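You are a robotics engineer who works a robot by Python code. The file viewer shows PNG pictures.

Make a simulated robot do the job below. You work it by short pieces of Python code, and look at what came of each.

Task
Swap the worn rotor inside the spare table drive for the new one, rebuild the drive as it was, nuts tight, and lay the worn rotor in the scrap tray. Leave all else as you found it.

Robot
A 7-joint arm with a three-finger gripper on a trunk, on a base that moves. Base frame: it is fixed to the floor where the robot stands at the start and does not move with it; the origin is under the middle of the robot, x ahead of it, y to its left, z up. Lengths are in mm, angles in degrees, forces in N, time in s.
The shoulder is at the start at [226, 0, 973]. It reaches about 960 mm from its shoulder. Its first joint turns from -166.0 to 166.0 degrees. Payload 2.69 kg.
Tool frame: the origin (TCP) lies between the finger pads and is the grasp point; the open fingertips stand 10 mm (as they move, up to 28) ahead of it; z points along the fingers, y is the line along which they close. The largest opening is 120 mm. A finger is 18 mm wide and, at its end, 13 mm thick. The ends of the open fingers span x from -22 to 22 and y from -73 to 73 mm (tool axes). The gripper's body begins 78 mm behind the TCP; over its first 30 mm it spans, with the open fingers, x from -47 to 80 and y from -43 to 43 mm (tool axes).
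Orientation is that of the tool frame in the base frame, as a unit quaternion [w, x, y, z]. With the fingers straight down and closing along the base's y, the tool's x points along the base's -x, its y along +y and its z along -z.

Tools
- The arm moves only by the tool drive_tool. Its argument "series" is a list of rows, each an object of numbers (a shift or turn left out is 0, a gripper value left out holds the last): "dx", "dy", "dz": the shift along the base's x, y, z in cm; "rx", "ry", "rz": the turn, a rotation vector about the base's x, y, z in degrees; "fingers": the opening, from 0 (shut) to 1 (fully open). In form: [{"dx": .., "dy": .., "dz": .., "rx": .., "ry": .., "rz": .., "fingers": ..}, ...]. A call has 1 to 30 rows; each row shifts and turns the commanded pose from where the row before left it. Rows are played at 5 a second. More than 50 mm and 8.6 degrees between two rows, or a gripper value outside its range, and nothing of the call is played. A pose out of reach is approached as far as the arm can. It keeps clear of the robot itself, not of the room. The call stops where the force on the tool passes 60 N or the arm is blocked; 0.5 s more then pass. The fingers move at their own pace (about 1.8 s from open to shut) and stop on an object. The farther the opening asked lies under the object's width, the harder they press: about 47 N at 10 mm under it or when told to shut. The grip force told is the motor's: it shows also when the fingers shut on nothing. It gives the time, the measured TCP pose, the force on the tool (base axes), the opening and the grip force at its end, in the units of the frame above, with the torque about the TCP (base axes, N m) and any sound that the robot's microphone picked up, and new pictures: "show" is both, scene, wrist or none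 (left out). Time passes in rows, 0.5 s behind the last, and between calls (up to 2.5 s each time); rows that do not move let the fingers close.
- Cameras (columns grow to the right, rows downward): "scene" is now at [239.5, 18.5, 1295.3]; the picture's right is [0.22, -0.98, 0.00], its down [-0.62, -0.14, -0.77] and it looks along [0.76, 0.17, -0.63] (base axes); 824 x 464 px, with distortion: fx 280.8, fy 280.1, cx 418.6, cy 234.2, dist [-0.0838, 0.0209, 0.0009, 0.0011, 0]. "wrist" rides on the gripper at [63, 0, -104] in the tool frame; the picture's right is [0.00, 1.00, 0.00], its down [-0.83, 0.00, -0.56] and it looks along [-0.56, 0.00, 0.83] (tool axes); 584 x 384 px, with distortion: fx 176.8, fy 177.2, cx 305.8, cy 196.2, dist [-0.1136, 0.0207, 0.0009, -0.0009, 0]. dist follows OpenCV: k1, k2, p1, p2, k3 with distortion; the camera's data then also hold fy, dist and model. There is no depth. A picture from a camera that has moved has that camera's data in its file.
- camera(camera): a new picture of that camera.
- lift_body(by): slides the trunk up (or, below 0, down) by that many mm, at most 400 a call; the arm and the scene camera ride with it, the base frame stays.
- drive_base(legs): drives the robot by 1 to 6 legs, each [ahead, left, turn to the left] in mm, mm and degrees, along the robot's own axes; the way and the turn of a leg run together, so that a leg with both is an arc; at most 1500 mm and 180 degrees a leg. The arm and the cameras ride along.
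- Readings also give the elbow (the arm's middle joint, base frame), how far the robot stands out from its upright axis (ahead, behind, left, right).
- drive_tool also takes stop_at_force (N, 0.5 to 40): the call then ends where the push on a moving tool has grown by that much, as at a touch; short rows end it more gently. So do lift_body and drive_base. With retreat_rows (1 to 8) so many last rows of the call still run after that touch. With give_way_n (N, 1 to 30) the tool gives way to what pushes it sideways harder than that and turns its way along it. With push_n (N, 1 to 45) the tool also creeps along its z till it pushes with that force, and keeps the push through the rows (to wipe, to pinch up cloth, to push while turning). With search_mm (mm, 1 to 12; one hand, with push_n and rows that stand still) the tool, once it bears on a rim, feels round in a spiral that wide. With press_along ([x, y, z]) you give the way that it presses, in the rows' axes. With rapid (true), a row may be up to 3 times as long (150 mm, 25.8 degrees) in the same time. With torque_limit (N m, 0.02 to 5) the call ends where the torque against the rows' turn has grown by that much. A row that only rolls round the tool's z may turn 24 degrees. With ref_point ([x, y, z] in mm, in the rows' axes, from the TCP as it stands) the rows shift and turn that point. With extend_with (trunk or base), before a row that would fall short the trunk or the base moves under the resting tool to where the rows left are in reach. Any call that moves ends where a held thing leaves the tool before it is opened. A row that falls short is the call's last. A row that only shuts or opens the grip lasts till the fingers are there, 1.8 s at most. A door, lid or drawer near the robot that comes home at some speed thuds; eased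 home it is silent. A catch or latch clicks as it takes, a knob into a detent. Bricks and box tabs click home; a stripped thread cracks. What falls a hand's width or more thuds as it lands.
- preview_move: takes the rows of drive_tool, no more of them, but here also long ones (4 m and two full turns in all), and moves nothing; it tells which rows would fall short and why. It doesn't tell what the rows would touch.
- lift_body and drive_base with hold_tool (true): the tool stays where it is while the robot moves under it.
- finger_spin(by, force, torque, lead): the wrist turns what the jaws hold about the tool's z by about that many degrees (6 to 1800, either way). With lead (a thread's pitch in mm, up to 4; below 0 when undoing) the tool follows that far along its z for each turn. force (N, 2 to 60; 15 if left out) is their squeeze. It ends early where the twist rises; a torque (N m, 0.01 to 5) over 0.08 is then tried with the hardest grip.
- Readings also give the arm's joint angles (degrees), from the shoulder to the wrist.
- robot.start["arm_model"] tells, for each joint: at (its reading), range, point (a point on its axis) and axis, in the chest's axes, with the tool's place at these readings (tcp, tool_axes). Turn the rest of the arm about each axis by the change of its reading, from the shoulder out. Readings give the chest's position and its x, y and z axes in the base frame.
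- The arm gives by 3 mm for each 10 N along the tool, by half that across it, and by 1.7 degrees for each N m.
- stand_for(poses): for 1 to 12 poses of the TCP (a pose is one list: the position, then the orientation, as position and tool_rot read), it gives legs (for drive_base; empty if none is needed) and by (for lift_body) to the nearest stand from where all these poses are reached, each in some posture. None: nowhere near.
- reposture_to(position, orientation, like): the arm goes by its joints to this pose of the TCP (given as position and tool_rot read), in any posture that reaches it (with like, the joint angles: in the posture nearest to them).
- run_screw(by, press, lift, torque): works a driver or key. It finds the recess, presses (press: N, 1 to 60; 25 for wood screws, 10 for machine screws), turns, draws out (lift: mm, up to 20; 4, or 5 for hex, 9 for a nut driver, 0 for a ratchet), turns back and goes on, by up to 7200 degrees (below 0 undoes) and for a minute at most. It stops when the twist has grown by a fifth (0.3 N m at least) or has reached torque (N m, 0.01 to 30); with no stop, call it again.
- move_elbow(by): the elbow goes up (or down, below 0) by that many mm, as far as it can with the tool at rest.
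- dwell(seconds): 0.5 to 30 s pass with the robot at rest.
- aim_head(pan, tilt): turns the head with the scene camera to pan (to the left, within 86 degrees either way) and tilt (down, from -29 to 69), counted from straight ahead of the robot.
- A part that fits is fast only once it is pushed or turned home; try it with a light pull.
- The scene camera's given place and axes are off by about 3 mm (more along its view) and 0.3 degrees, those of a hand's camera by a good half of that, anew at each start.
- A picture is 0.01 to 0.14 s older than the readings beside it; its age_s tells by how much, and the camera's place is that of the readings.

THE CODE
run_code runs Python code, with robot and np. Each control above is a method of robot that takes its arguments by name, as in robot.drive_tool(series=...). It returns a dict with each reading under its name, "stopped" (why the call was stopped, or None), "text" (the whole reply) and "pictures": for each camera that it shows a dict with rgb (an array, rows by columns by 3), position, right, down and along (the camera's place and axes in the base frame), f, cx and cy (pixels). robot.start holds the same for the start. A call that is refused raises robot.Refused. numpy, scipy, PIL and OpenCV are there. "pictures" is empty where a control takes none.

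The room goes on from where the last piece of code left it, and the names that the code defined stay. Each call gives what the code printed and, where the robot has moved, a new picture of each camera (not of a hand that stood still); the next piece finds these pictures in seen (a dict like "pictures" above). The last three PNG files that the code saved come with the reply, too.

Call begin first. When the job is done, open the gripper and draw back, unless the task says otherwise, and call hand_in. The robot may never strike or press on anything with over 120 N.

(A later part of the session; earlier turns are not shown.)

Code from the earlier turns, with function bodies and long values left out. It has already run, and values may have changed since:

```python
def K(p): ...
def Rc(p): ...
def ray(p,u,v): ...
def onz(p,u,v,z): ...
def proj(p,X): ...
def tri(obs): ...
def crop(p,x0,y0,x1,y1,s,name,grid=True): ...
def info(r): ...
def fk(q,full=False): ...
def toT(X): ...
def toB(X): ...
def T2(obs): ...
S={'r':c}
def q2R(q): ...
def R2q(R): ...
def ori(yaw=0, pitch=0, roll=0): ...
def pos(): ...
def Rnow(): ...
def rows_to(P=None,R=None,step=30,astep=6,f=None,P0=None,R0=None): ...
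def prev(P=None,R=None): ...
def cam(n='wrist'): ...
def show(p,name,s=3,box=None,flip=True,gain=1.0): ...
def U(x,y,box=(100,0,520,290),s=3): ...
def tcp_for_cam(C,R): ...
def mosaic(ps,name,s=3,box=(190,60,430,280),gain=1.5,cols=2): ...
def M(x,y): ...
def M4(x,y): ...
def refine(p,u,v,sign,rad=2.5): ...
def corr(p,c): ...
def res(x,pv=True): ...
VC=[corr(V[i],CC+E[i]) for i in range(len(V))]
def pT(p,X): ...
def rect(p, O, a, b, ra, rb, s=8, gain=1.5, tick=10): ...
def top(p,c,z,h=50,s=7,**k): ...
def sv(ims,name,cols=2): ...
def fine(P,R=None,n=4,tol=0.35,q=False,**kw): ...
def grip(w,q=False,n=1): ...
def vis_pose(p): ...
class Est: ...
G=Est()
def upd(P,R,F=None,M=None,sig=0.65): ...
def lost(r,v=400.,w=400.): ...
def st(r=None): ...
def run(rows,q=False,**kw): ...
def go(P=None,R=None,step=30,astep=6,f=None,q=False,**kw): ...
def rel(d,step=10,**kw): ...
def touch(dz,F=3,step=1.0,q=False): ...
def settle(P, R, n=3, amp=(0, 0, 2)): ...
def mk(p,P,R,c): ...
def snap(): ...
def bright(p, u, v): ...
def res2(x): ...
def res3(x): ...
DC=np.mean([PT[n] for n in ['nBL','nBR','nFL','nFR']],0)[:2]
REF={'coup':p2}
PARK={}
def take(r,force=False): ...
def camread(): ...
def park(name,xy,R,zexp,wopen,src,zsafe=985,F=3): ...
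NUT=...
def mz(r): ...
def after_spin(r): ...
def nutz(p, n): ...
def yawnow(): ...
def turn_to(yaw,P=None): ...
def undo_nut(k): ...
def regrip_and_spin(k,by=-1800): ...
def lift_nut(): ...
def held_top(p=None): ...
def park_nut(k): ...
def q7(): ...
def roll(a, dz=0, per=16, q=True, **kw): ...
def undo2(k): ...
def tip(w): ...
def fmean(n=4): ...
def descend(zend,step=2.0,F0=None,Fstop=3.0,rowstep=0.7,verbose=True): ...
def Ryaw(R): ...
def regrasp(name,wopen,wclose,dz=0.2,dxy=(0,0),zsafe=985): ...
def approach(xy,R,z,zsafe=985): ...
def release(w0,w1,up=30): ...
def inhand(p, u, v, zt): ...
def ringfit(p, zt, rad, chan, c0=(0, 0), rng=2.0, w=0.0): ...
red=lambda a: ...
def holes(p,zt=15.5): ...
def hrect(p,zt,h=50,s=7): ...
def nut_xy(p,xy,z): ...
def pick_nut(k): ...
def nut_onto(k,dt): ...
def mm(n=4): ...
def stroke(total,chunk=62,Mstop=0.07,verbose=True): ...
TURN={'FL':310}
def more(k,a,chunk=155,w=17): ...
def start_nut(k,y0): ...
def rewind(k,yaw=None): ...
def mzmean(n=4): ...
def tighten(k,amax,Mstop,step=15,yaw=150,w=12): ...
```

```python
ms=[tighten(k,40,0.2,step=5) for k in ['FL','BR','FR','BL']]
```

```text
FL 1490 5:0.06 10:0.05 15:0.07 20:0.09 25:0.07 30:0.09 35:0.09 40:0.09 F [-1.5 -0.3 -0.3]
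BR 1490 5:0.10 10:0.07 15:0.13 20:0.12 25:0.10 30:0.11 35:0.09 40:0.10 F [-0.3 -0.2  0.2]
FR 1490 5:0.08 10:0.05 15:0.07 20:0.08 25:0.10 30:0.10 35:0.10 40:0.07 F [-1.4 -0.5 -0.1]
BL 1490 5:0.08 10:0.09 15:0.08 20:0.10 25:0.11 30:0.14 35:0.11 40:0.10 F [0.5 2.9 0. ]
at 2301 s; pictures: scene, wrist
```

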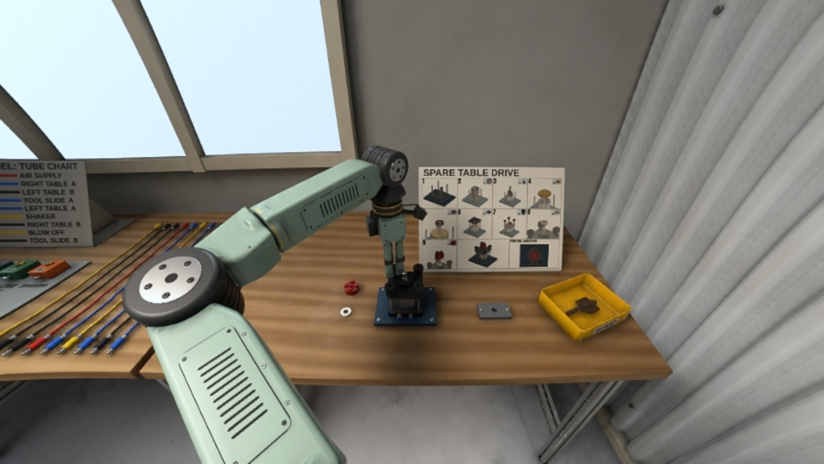

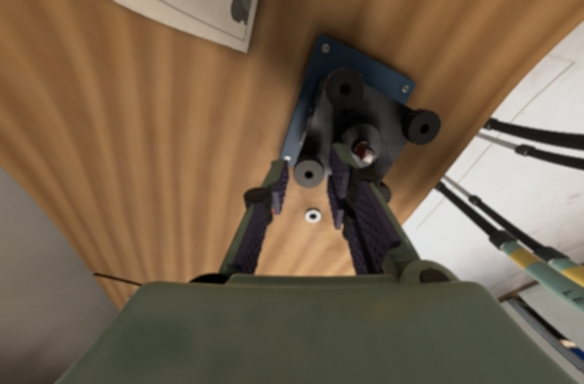

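```python
ms=[tighten(k,48,0.2,step=6) for k in ['FL','BR','FR','BL']]
```

```text
FL 1538 6:0.11 12:0.10 18:0.10 24:0.13 30:0.12 36:0.14 42:0.14 48:0.15 F [-0.7  1.7 -1. ]
BR 1538 6:0.10 12:0.12 18:0.13 24:0.14 30:0.12 36:0.12 42:0.14 48:0.19 F [-1.1 -0.   0.5]
FR 1538 6:0.12 12:0.10 18:0.08 24:0.11 30:0.14 36:0.10 42:0.12 48:0.11 F [ 3.  -0.2  0.5]
BL 1538 6:0.09 12:0.13 18:0.15 24:0.13 30:0.11 36:0.13 42:0.12 48:0.17 F [ 3.1 -1.4  1.1]
at 2382 s; pictures: scene, wrist
```

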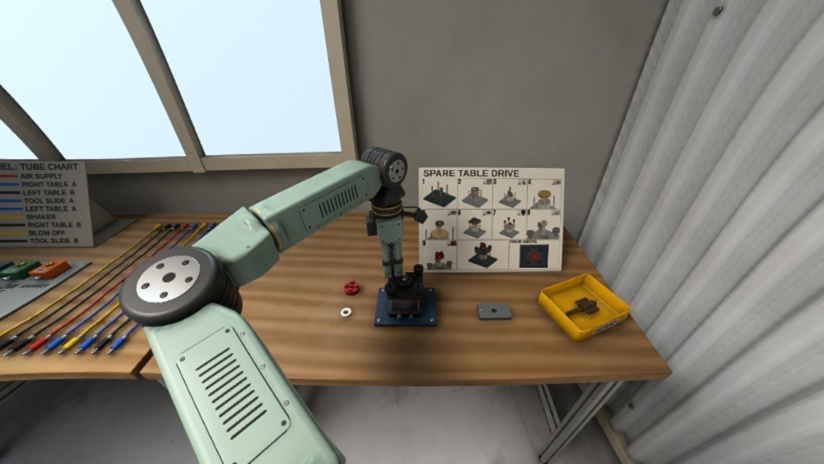

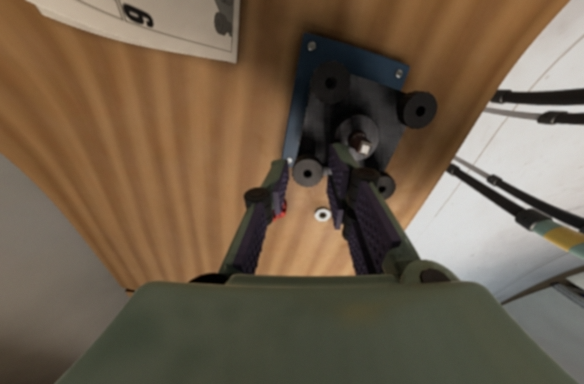

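```python
ms=[tighten(k,a,0.2,step=6) for k,a in [('FL',36),('BR',36),('FR',54),('BL',36)]]
```

```text
FL 1574 6:0.10 12:0.15 18:0.13 24:0.15 30:0.12 36:0.17 F [-1.7 -0.1 -0.3]
BR 1574 6:0.13 12:0.15 18:0.15 24:0.17 30:0.14 36:0.17 F [0.5 1.  0.6]
FR 1592 6:0.11 12:0.14 18:0.16 24:0.15 30:0.18 36:0.17 42:0.19 48:0.18 54:0.15 F [-1.9 -1.7 -3.2]
BL 1574 6:0.16 12:0.15 18:0.15 24:0.18 30:0.19 36:0.19 F [ 0.4  0.9 -0.2]
at 2459 s; pictures: scene, wrist
```

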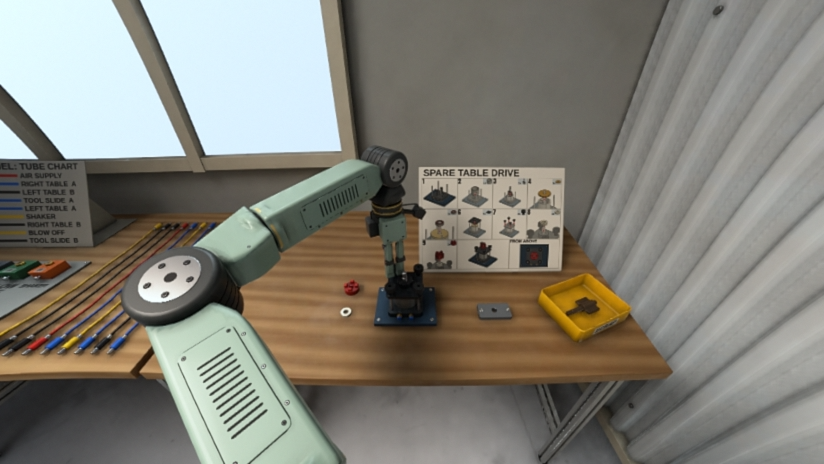

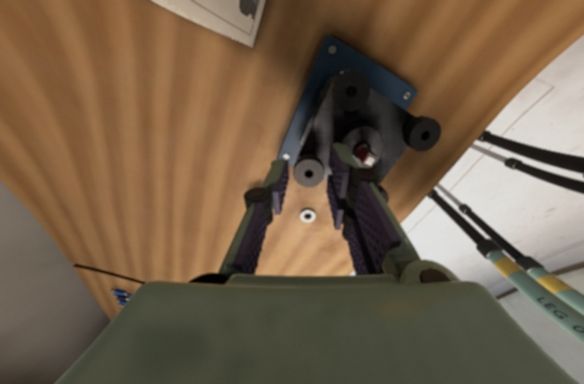

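```python
k='FL'; n=NUT[k]
go([G.P[0],G.P[1],952],None,step=6,q=True)
turn_to(100,[n[0],n[1],952]); go([n[0],n[1],942],ori(100),q=True)
go([n[0],n[1],928.8],ori(100),step=2.5,stop_at_force=4,q=True)
grip(12,q=True,n=2)
for a in (1,1,1,-3,-3,-3,-3,-3): roll(a,per=5); print(a,'%.3f'%mzmean(8))
grip(32,q=True); go([G.P[0],G.P[1],960],None,step=6,q=True)
turn_to(0,[DC[0],DC[1],975]); grip(120,q=True); settle([DC[0],DC[1],960],ori(0),3); c1=snap()
print({k:np.round(nutz2,1) for k in NUT for nutz2 in [toT(onz(c1,*refine(c1,*pT(c1,[*NUT[k],909])[0],-1,3),909))[:2]-NUT[k]]})
sv([top(c1,DC,920.2,12,28,gain=1.5,tick=5),top(c1,DC,885,48,7,gain=2)],'a.png')
```

```text
1 -0.080
1 -0.061
1 -0.064
-3 0.117
-3 0.095
-3 0.100
-3 0.119
-3 0.105
{'FL': array([0.1, 0.2]), 'FR': array([0.1, 0.9]), 'BL': array([0. , 0.1]), 'BR': array([-0. ,  0.6])}
at 2496 s; pictures: scene, wrist, a.png
```

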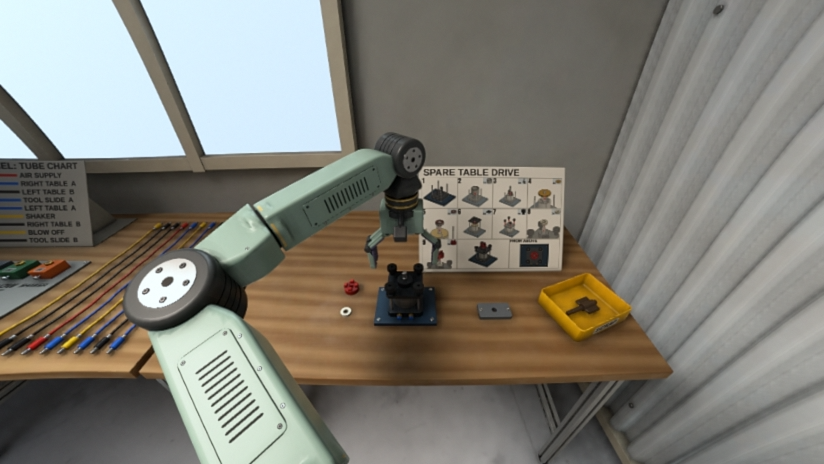

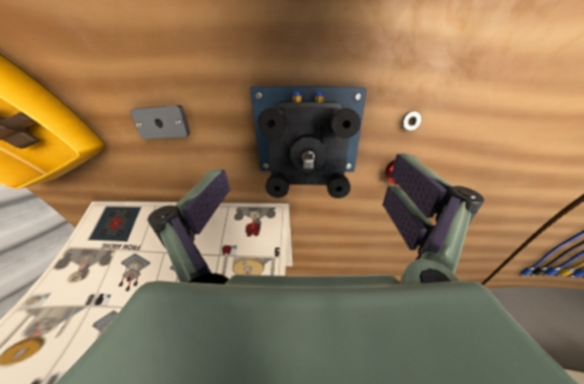

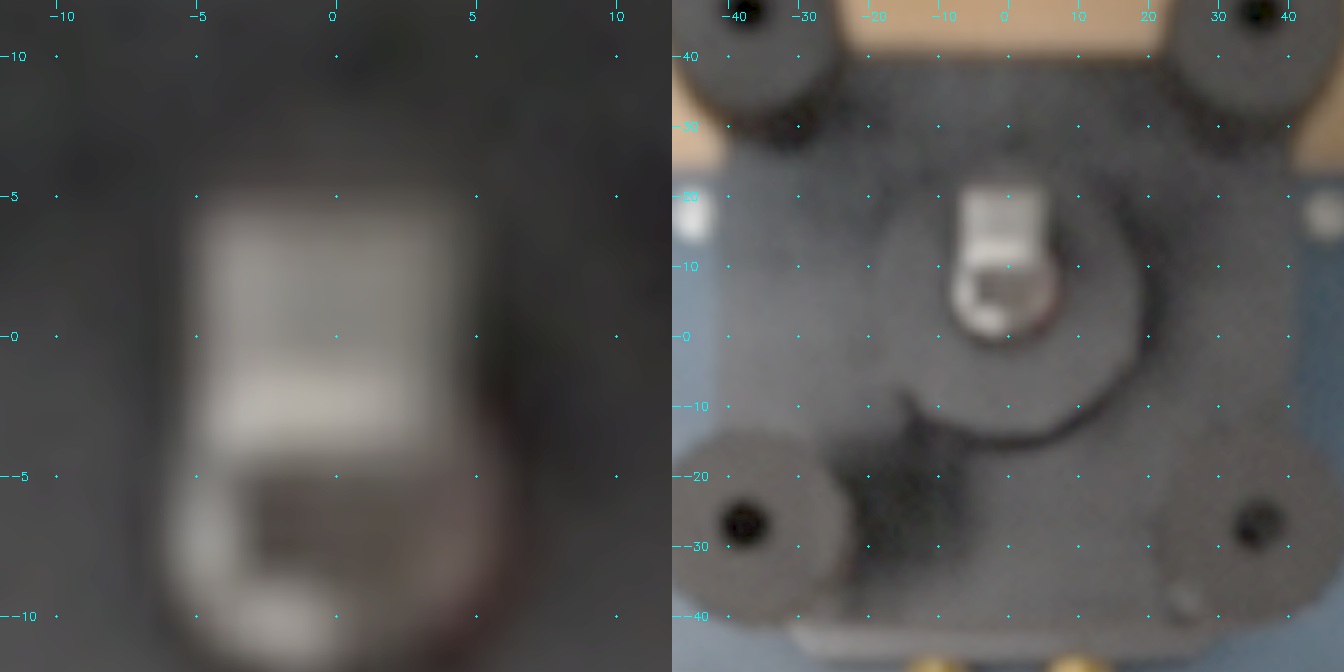

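```python
TURN['FL']+=12
ms=[tighten(k,a,0.3,step=8) for k,a in [('FL',56),('BR',48),('FR',48),('BL',48)]]
```

```text
FL 1626 8:0.15 16:0.16 24:0.18 32:0.18 40:0.49 F [ 3.3 -0.   0.4]
BR 1590 8:0.07 16:0.40 F [ 2.1 -1.2 -0.4]
FR 1624 8:0.17 16:0.17 24:0.19 32:0.45 F [-0.4  0.5 -0.1]
BL 1606 8:0.17 16:0.16 24:0.20 32:0.50 F [-0.6  0.4 -0.6]
at 2556 s; pictures: scene, wrist
```

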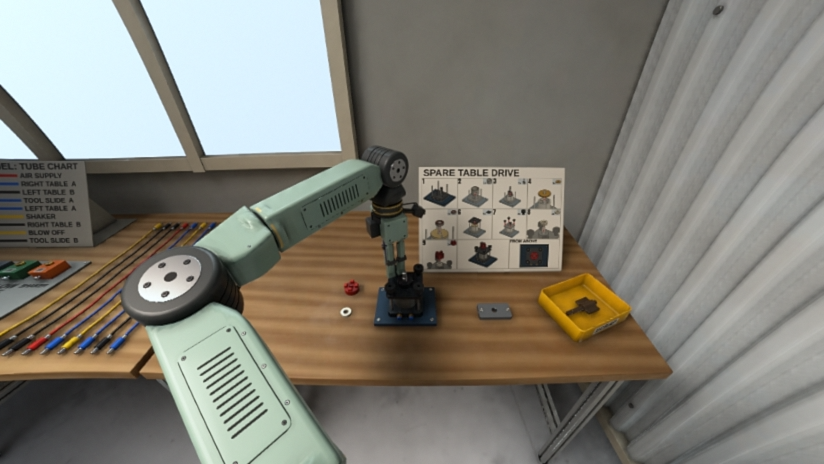

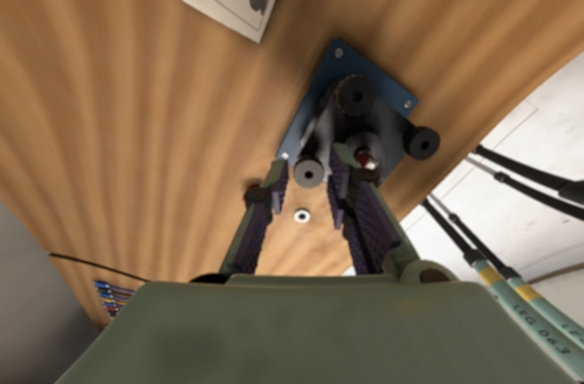

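```python
ms=[tighten(k,12,0.3,step=1.5) for k in ['FL','BR','FR','BL']]
```

```text
FL 1630.5 1:0.24 3:0.30 4:0.32 F [-1.   3.  -2.6]
BR 1593.0 1:0.27 3:0.32 F [-0.2  3.8  0.3]
FR 1625.5 1:0.31 F [-0.2 -0.3  0.4]
BL 1607.5 1:0.42 F [ 0.  -0.2 -0.1]
at 2596 s; pictures: scene, wrist
```

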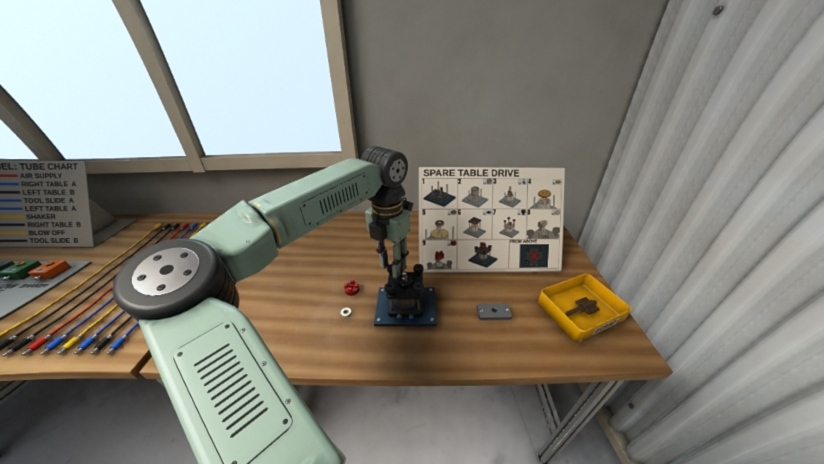

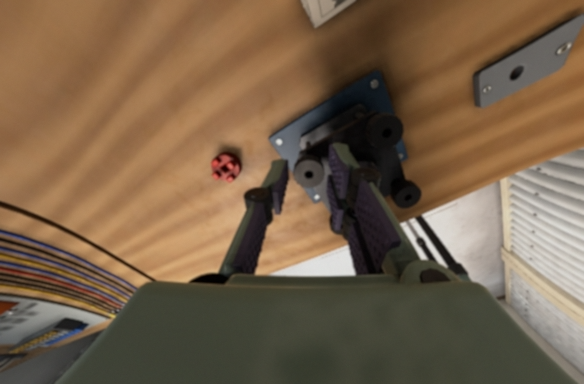

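```python
go([G.P[0],G.P[1],960],None,step=6,q=True)
hs=regrasp('spacer',38,21,dz=0.8)
lum=lambda a:a.mean(2)
for p in (PARK['spacer']['held'],hs): print(ringfit(p,20.5,6.6,lum,w=1.2,rng=2.0))
sv([hrect(p,20.5,20,17) for p in (PARK['spacer']['held'],hs)],'b.png')
```

```text
cmd [869.97  -0.06 829.  ] yaw 45.0 tilt [0. 0.] | read [870.4  -0.3 828.9] F [ 0.3 -0.1  0.3] M [ 0.02 -0.01  0.02] w 37.7 g 0.0 q7 105 
cmd [869.96  -0.1  829.  ] yaw 45.0 tilt [0. 0.] | read [870.2  -0.4 828.9] F [0.1 0.4 0. ] M [-0.01 -0.02  0.  ] w 24.9 g 17.2 q7 105 
   ! mean force: [0.24, -0.02, 0.16]
weight [ 0.03  0.15 -0.04]
[0.  0.3]
[0.1 0.3]
at 2617 s; pictures: scene, wrist, a.png, b.png
```

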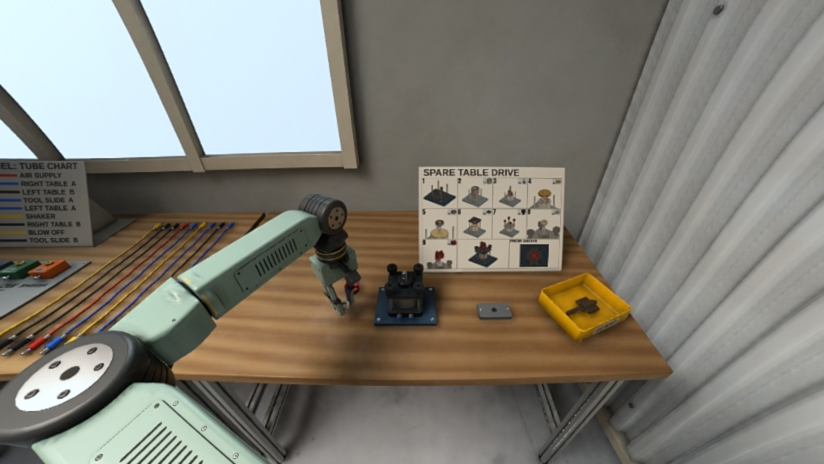

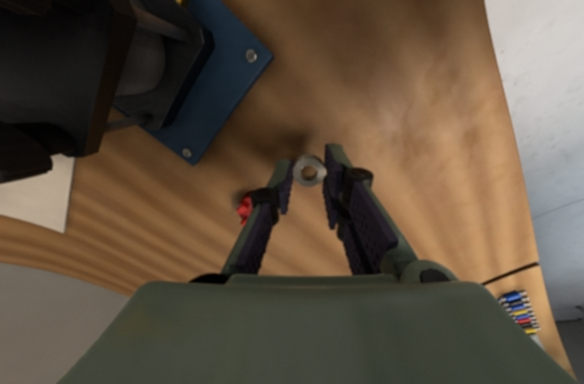

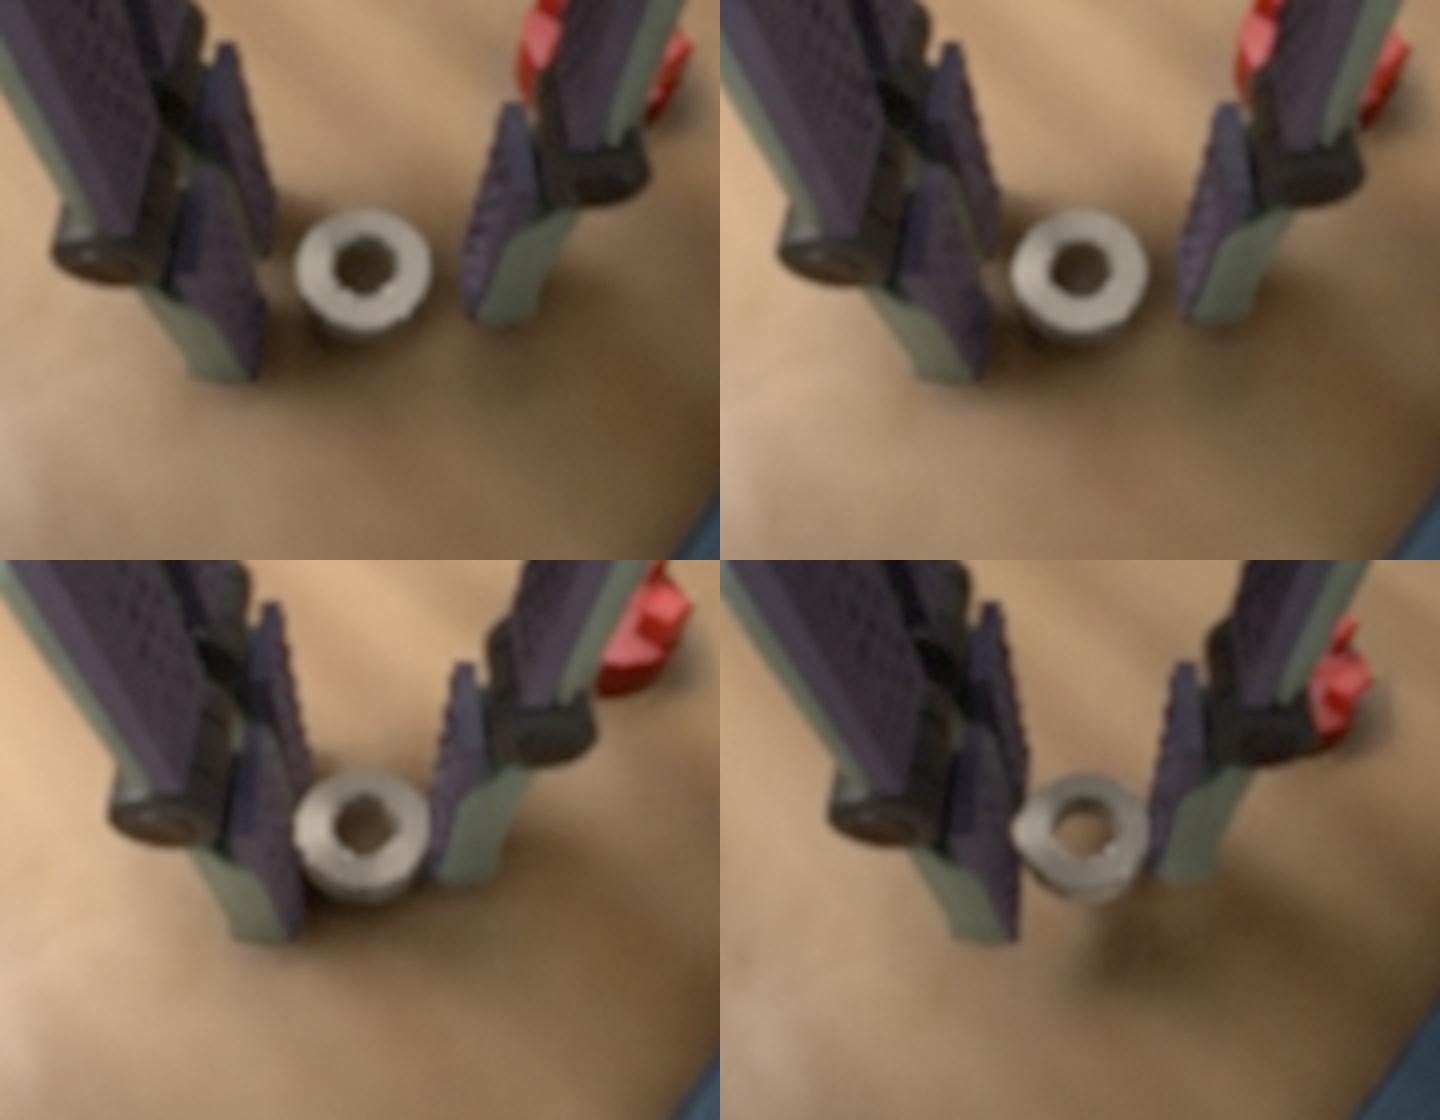

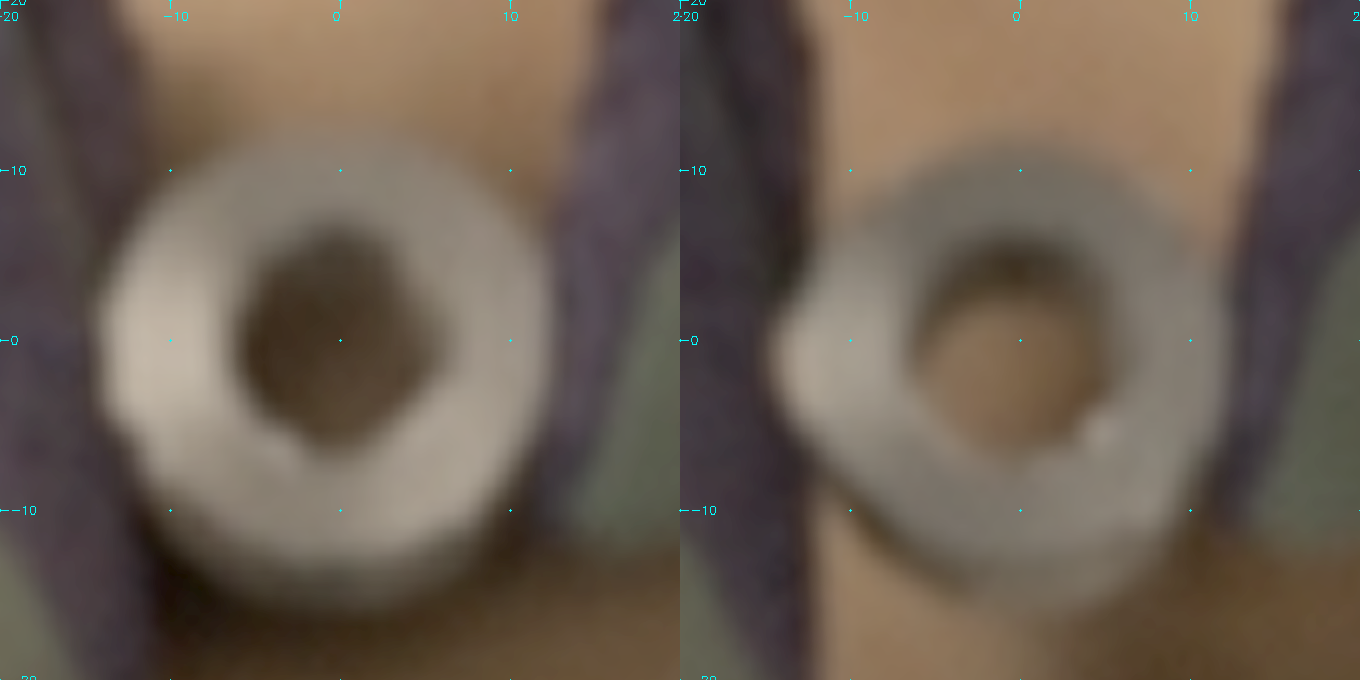

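```python
approach((890.55,-149.65),ori(45),953)
F0=fmean(8); print(F0)
ok=descend(925,4,F0,2.5)
pa=snap(); mosaic([REF['spacer'],pa],'a.png',s=4,box=(220,100,400,240),gain=1.8)
```

```text
cmd [ 890.55 -149.65  953.  ] yaw 45.0 tilt [-0.  0.] | read [ 890.  -151.5  953. ] F [-0.2 -1.4  0.2] M [-0.02 -0.05  0.  ] w 24.9 g 17.5 q7 89 
[ 0.2   0.16 -0.05]
[ 890.6 -149.6  948.9] [-0.3 -0.1  0.1] 
[ 890.6 -149.6  944.9] [-0.1 -0.4  0.1] 
[ 890.6 -149.6  940.9] [ 0.1 -0.3 -0.1] 
[ 890.5 -149.7  936.8] [-0.4 -0.2  0.4] 
[ 890.5 -149.7  932.7] [-0.2 -0.1 -0.2] 
[ 890.4 -149.7  927.8] [-0.1 -0.4  0.6] STOP
at 2645 s; pictures: scene, wrist, a.png
```

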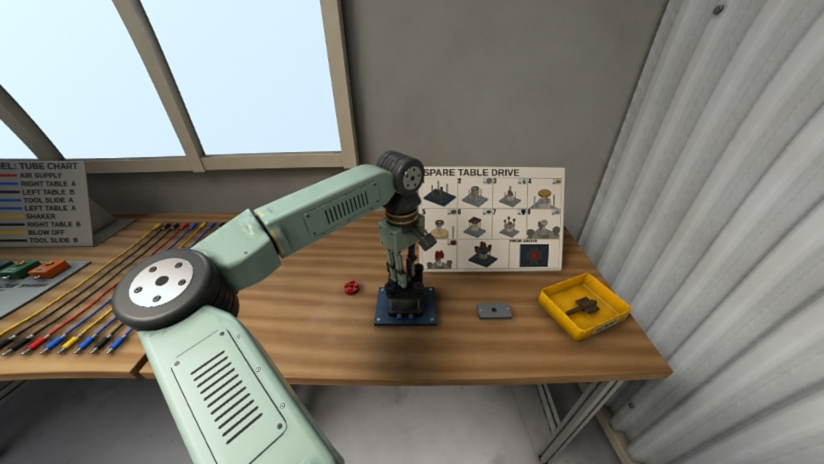

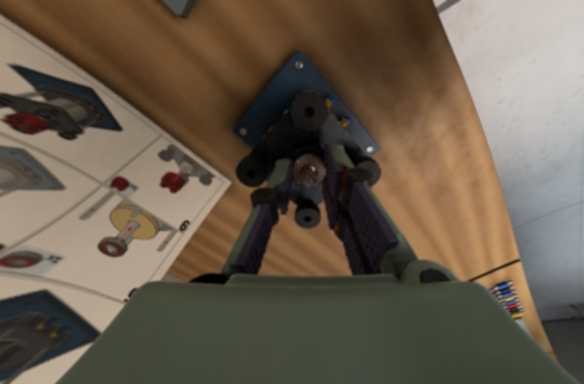

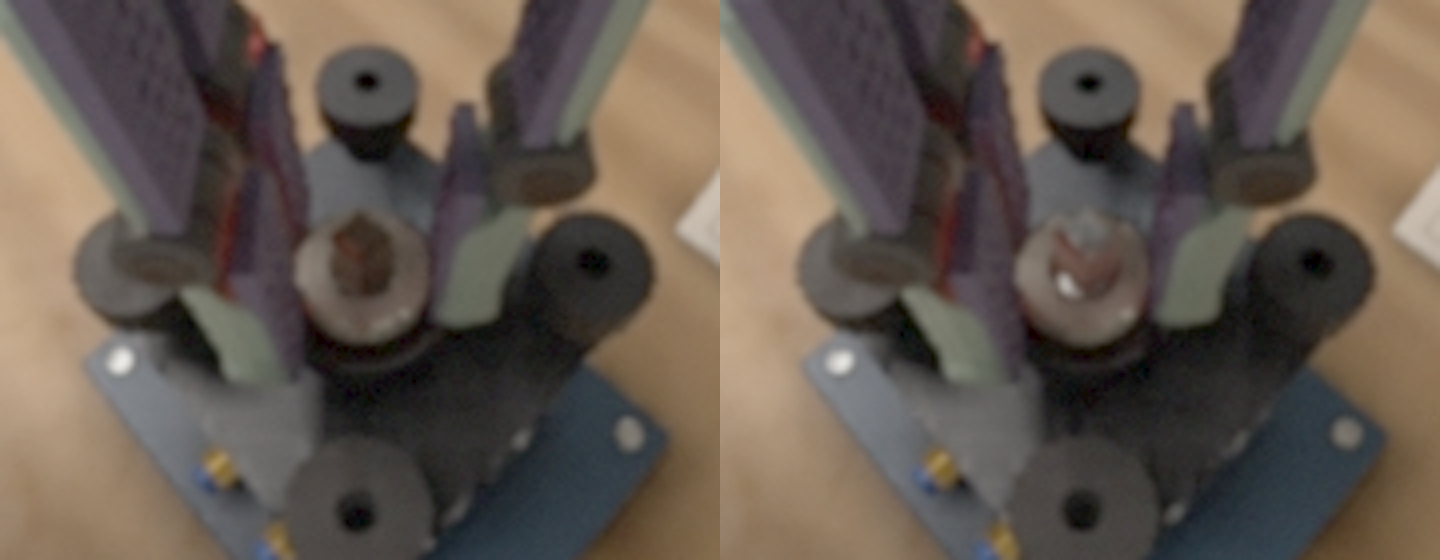

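```python
rel([0,0,-0.6],q=True); print(fmean()-F0)
release(23,34,32)
grip(100,q=True)
SV=[]
for yaw in (0,90,180,270):
    turn_to(yaw,[DC[0],DC[1],955]); go([DC[0],DC[1],946],ori(yaw),q=True); SV.append(snap())
turn_to(0,[DC[0],DC[1],965])
go([DC[0]+50,DC[1],960],ori(0),q=True); go([DC[0]+50,DC[1],925],ori(0),step=5,stop_at_force=4,q=True); SV.append(snap())
go([DC[0]+50,DC[1],975],ori(0),step=10,q=True)
sv([top(p,DC,920.2,10,23,gain=1.0,tick=5) for p in SV],'a.png',cols=3)
```

```text
[-0.13 -0.11  1.67]
cmd [ 890.38 -149.68  959.07] yaw 45.0 tilt [ 0.  -0.1] | read [ 890.3 -150.1  958.1] F [-0.3 -0.2  0. ] M [ 0.   -0.02 -0.03] w 33.6 g 0.1 q7 89
at 2677 s; pictures: scene, wrist, a.png
```

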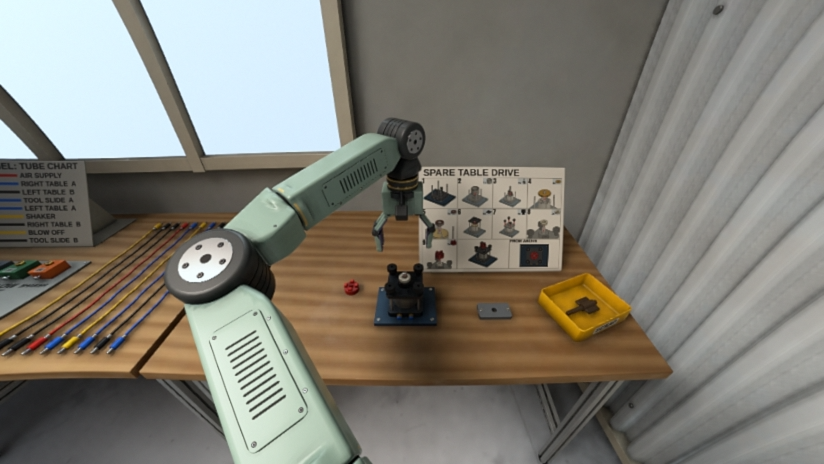

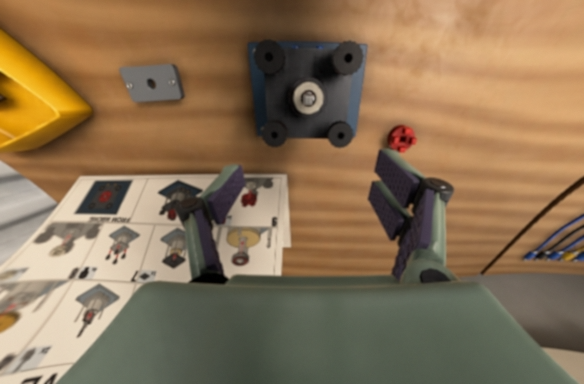

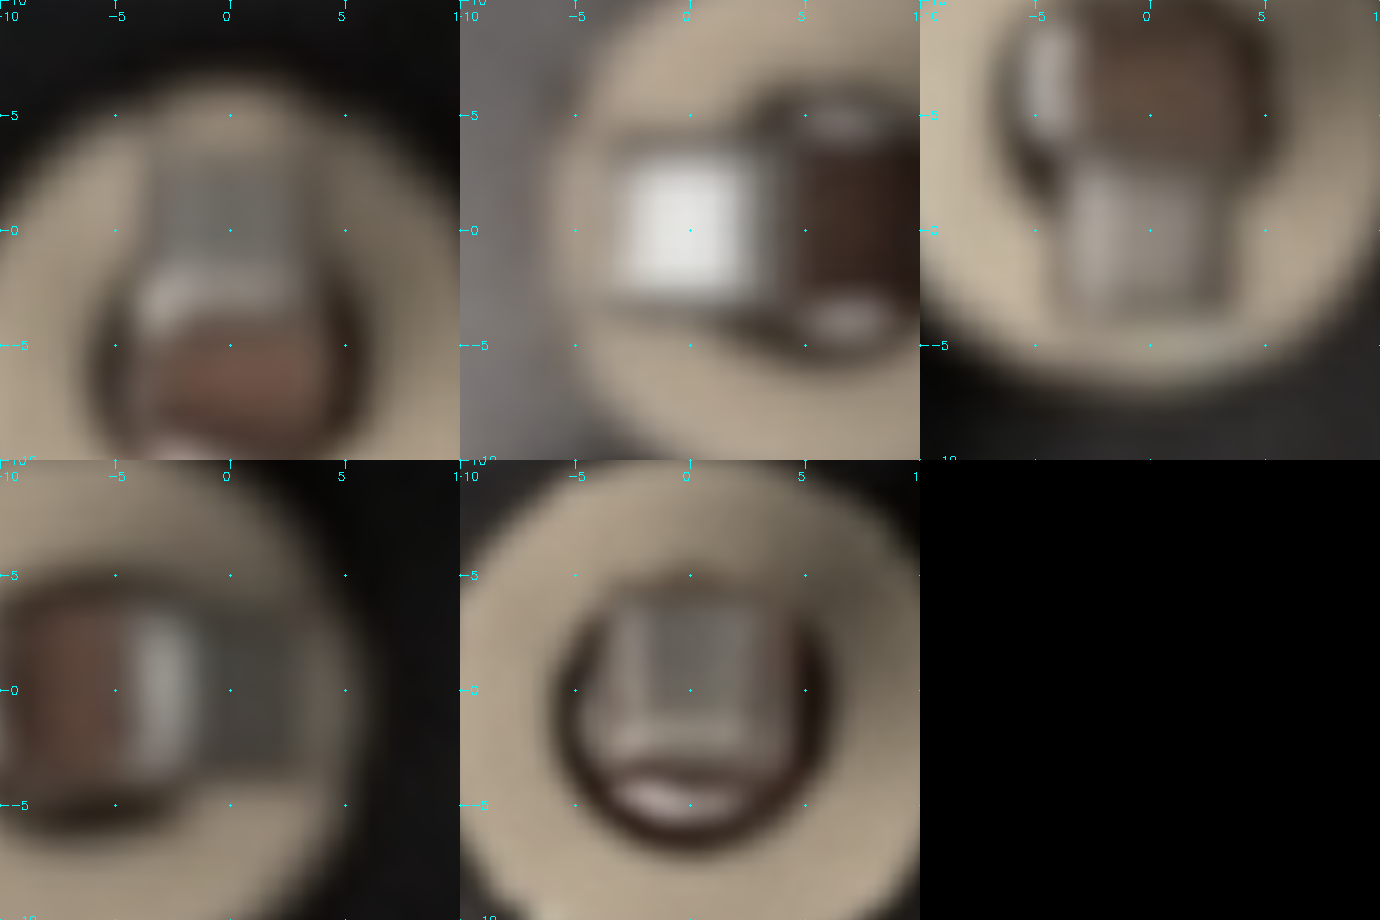

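```python
hk=regrasp('coup',52,32,dz=0.0)
sv([hrect(p,19,25,13) for p in (REF['coup'],hk)],'b.png')
```

```text
cmd [949.99  -0.02 831.83] yaw 0.0 tilt [-0. -0.] | read [951.   -0.6 831.6] F [ 0.2 -0.3 -0.9] M [ 0.03 -0.   -0.05] w 52.7 g 0.0 q7 156 
cmd [949.97  -0.   831.85] yaw 0.0 tilt [-0. -0.] | read [951.   -0.6 831.5] F [-0.6 -0.4 -0.1] M [ 0.05 -0.02  0.  ] w 39.7 g 28.2 q7 156 
   ! mean force: [-0.04, 0.12, 0.06]
weight [ 0.15 -0.09 -0.5 ]
at 2695 s; pictures: scene, wrist, a.png, b.png
```

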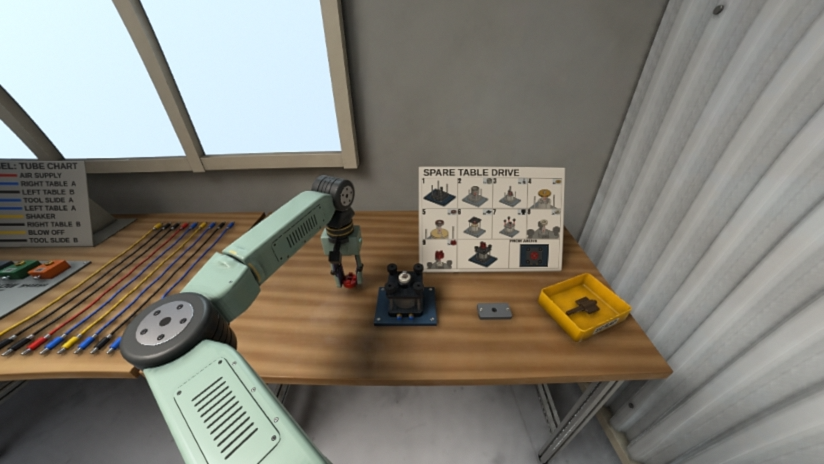

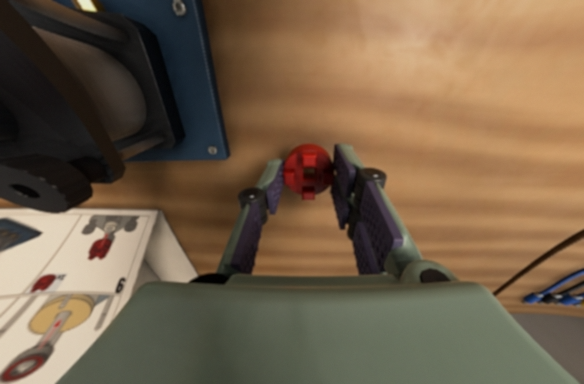

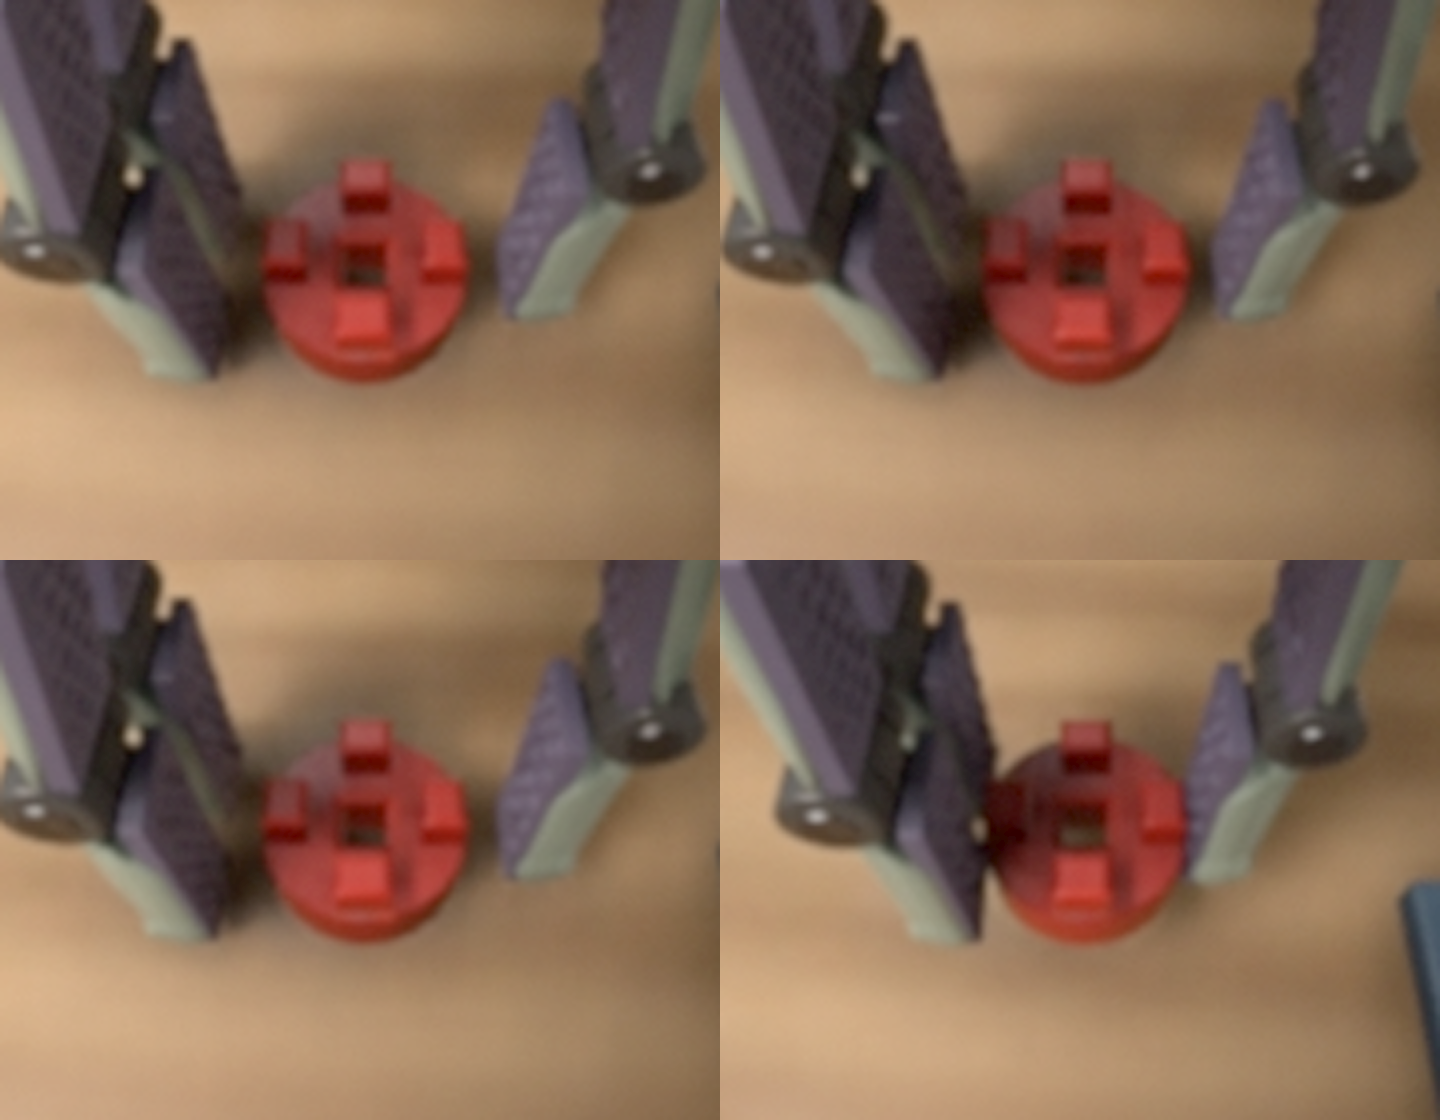

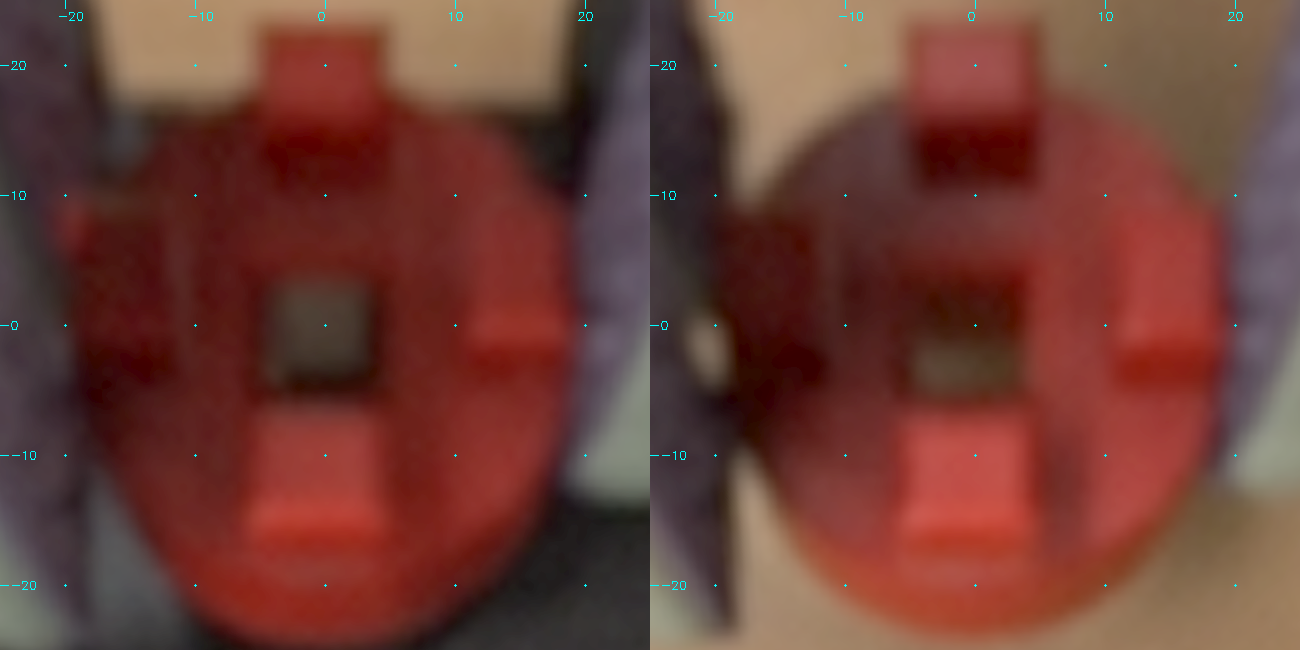

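```python
approach((890.3,-149.65),ori(-0.4),957)
F0=fmean(8); print(F0)
ok=descend(937.5,2.5,F0,2.5)
pa=snap(); sv([hrect(p,19,50,7) for p in (REF['coup'],pa)],'b.png')
```

```text
cmd [ 890.3  -149.65  957.  ] yaw -0.4 tilt [0. 0.] | read [ 890.5 -150.3  957.3] F [-0.1  0.2 -0.9] M [0.02 0.   0.03] w 39.7 g 28.2 q7 134 
[ 0.04 -0.05 -0.48]
[ 890.4 -149.6  954.5] [-0.1  0.1 -0.1] 
[ 890.4 -149.6  952. ] [ 0.2  0.1 -0.1] 
[ 890.4 -149.7  949.6] [ 0.   0.  -0.1] 
[ 890.4 -149.6  947.1] [0.4 0.1 0.2] 
[ 890.4 -149.6  944.5] [ 0.5 -0.  -0.2] 
[ 890.4 -149.6  942.1] [ 0.2  0.1 -0.1] 
[ 890.5 -149.7  939.5] [0.3 0.1 0.3] 
[ 890.4 -149.7  937.5] [0.3 0.3 0.9]
at 2723 s; pictures: scene, wrist, b.png
```

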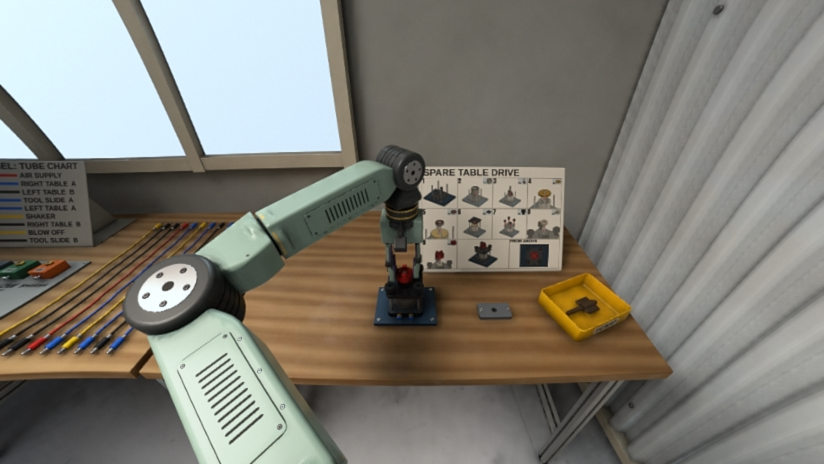

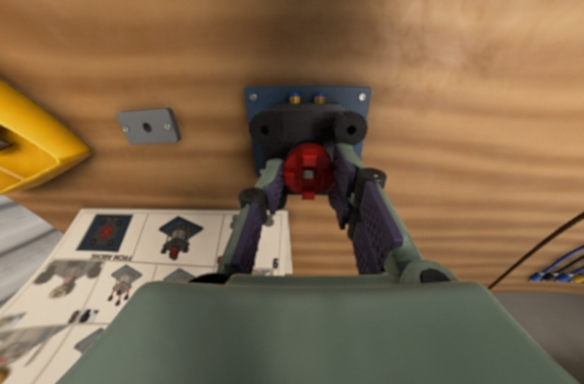

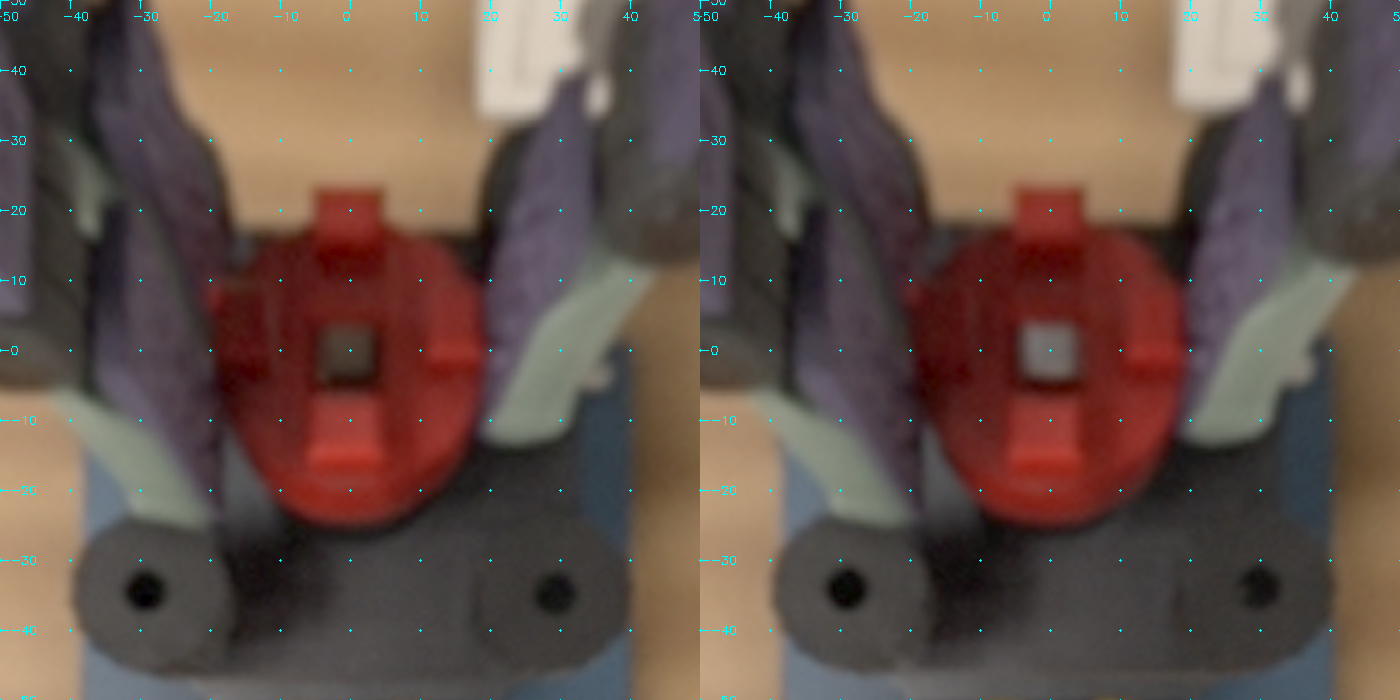

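```python
for i in range(3):
    rel([0,0,-0.5],q=True); f=fmean()-F0; print(np.round(G.P,1),np.round(f,1),toT(S['r']['wrist_torque']))
    if f[2]>3: break
rel([0,0,1.2],q=True)
release(36,52,35)
grip(120,q=True)
go([885,-154,985],ori(0),q=True); go([885,-154,985],ori(0),q=True); f1=snap()
go([810,-154,955],ori(0,30),step=15,q=True)
go([800,-152,936],ori(0,36),step=8,q=True); f2=snap(); st()
go([830,-154,985],ori(0,10),step=15,q=True)
sv([rect(p,[DC[0],DC[1],0],[0,-1,0],[0,0,1],(-55,55),(800,945),6.4,gain=1.8) for p in (VC[9],f2)],'a.png')
sv([top(p,DC,909,50,7) for p in (VC[0],f1)],'b.png')
```

```text
[ 890.4 -149.7  937. ] [0.2 0.3 1.1] [0.02 0.   0.01]
[ 890.4 -149.7  936.6] [0.2 0.3 3. ] [0.04 0.03 0.  ]
cmd [ 890.3  -149.88  972.82] yaw -0.5 tilt [ 0. -0.] | read [ 890.4 -150.9  973.8] F [ 0.3 -0.1 -0.2] M [ 0.02 -0.02  0.03] w 51.4 g 0.1 q7 134 
cmd [ 800.08 -152.02  935.95] yaw 0.0 tilt [33.7  0. ] | read [ 800.7 -152.1  935.4] F [ 0.3  0.7 -0.3] M [-0.04  0.01  0.04] w 120.3 g 0.0 q7 111
at 2737 s; pictures: scene, wrist, a.png, b.png
```

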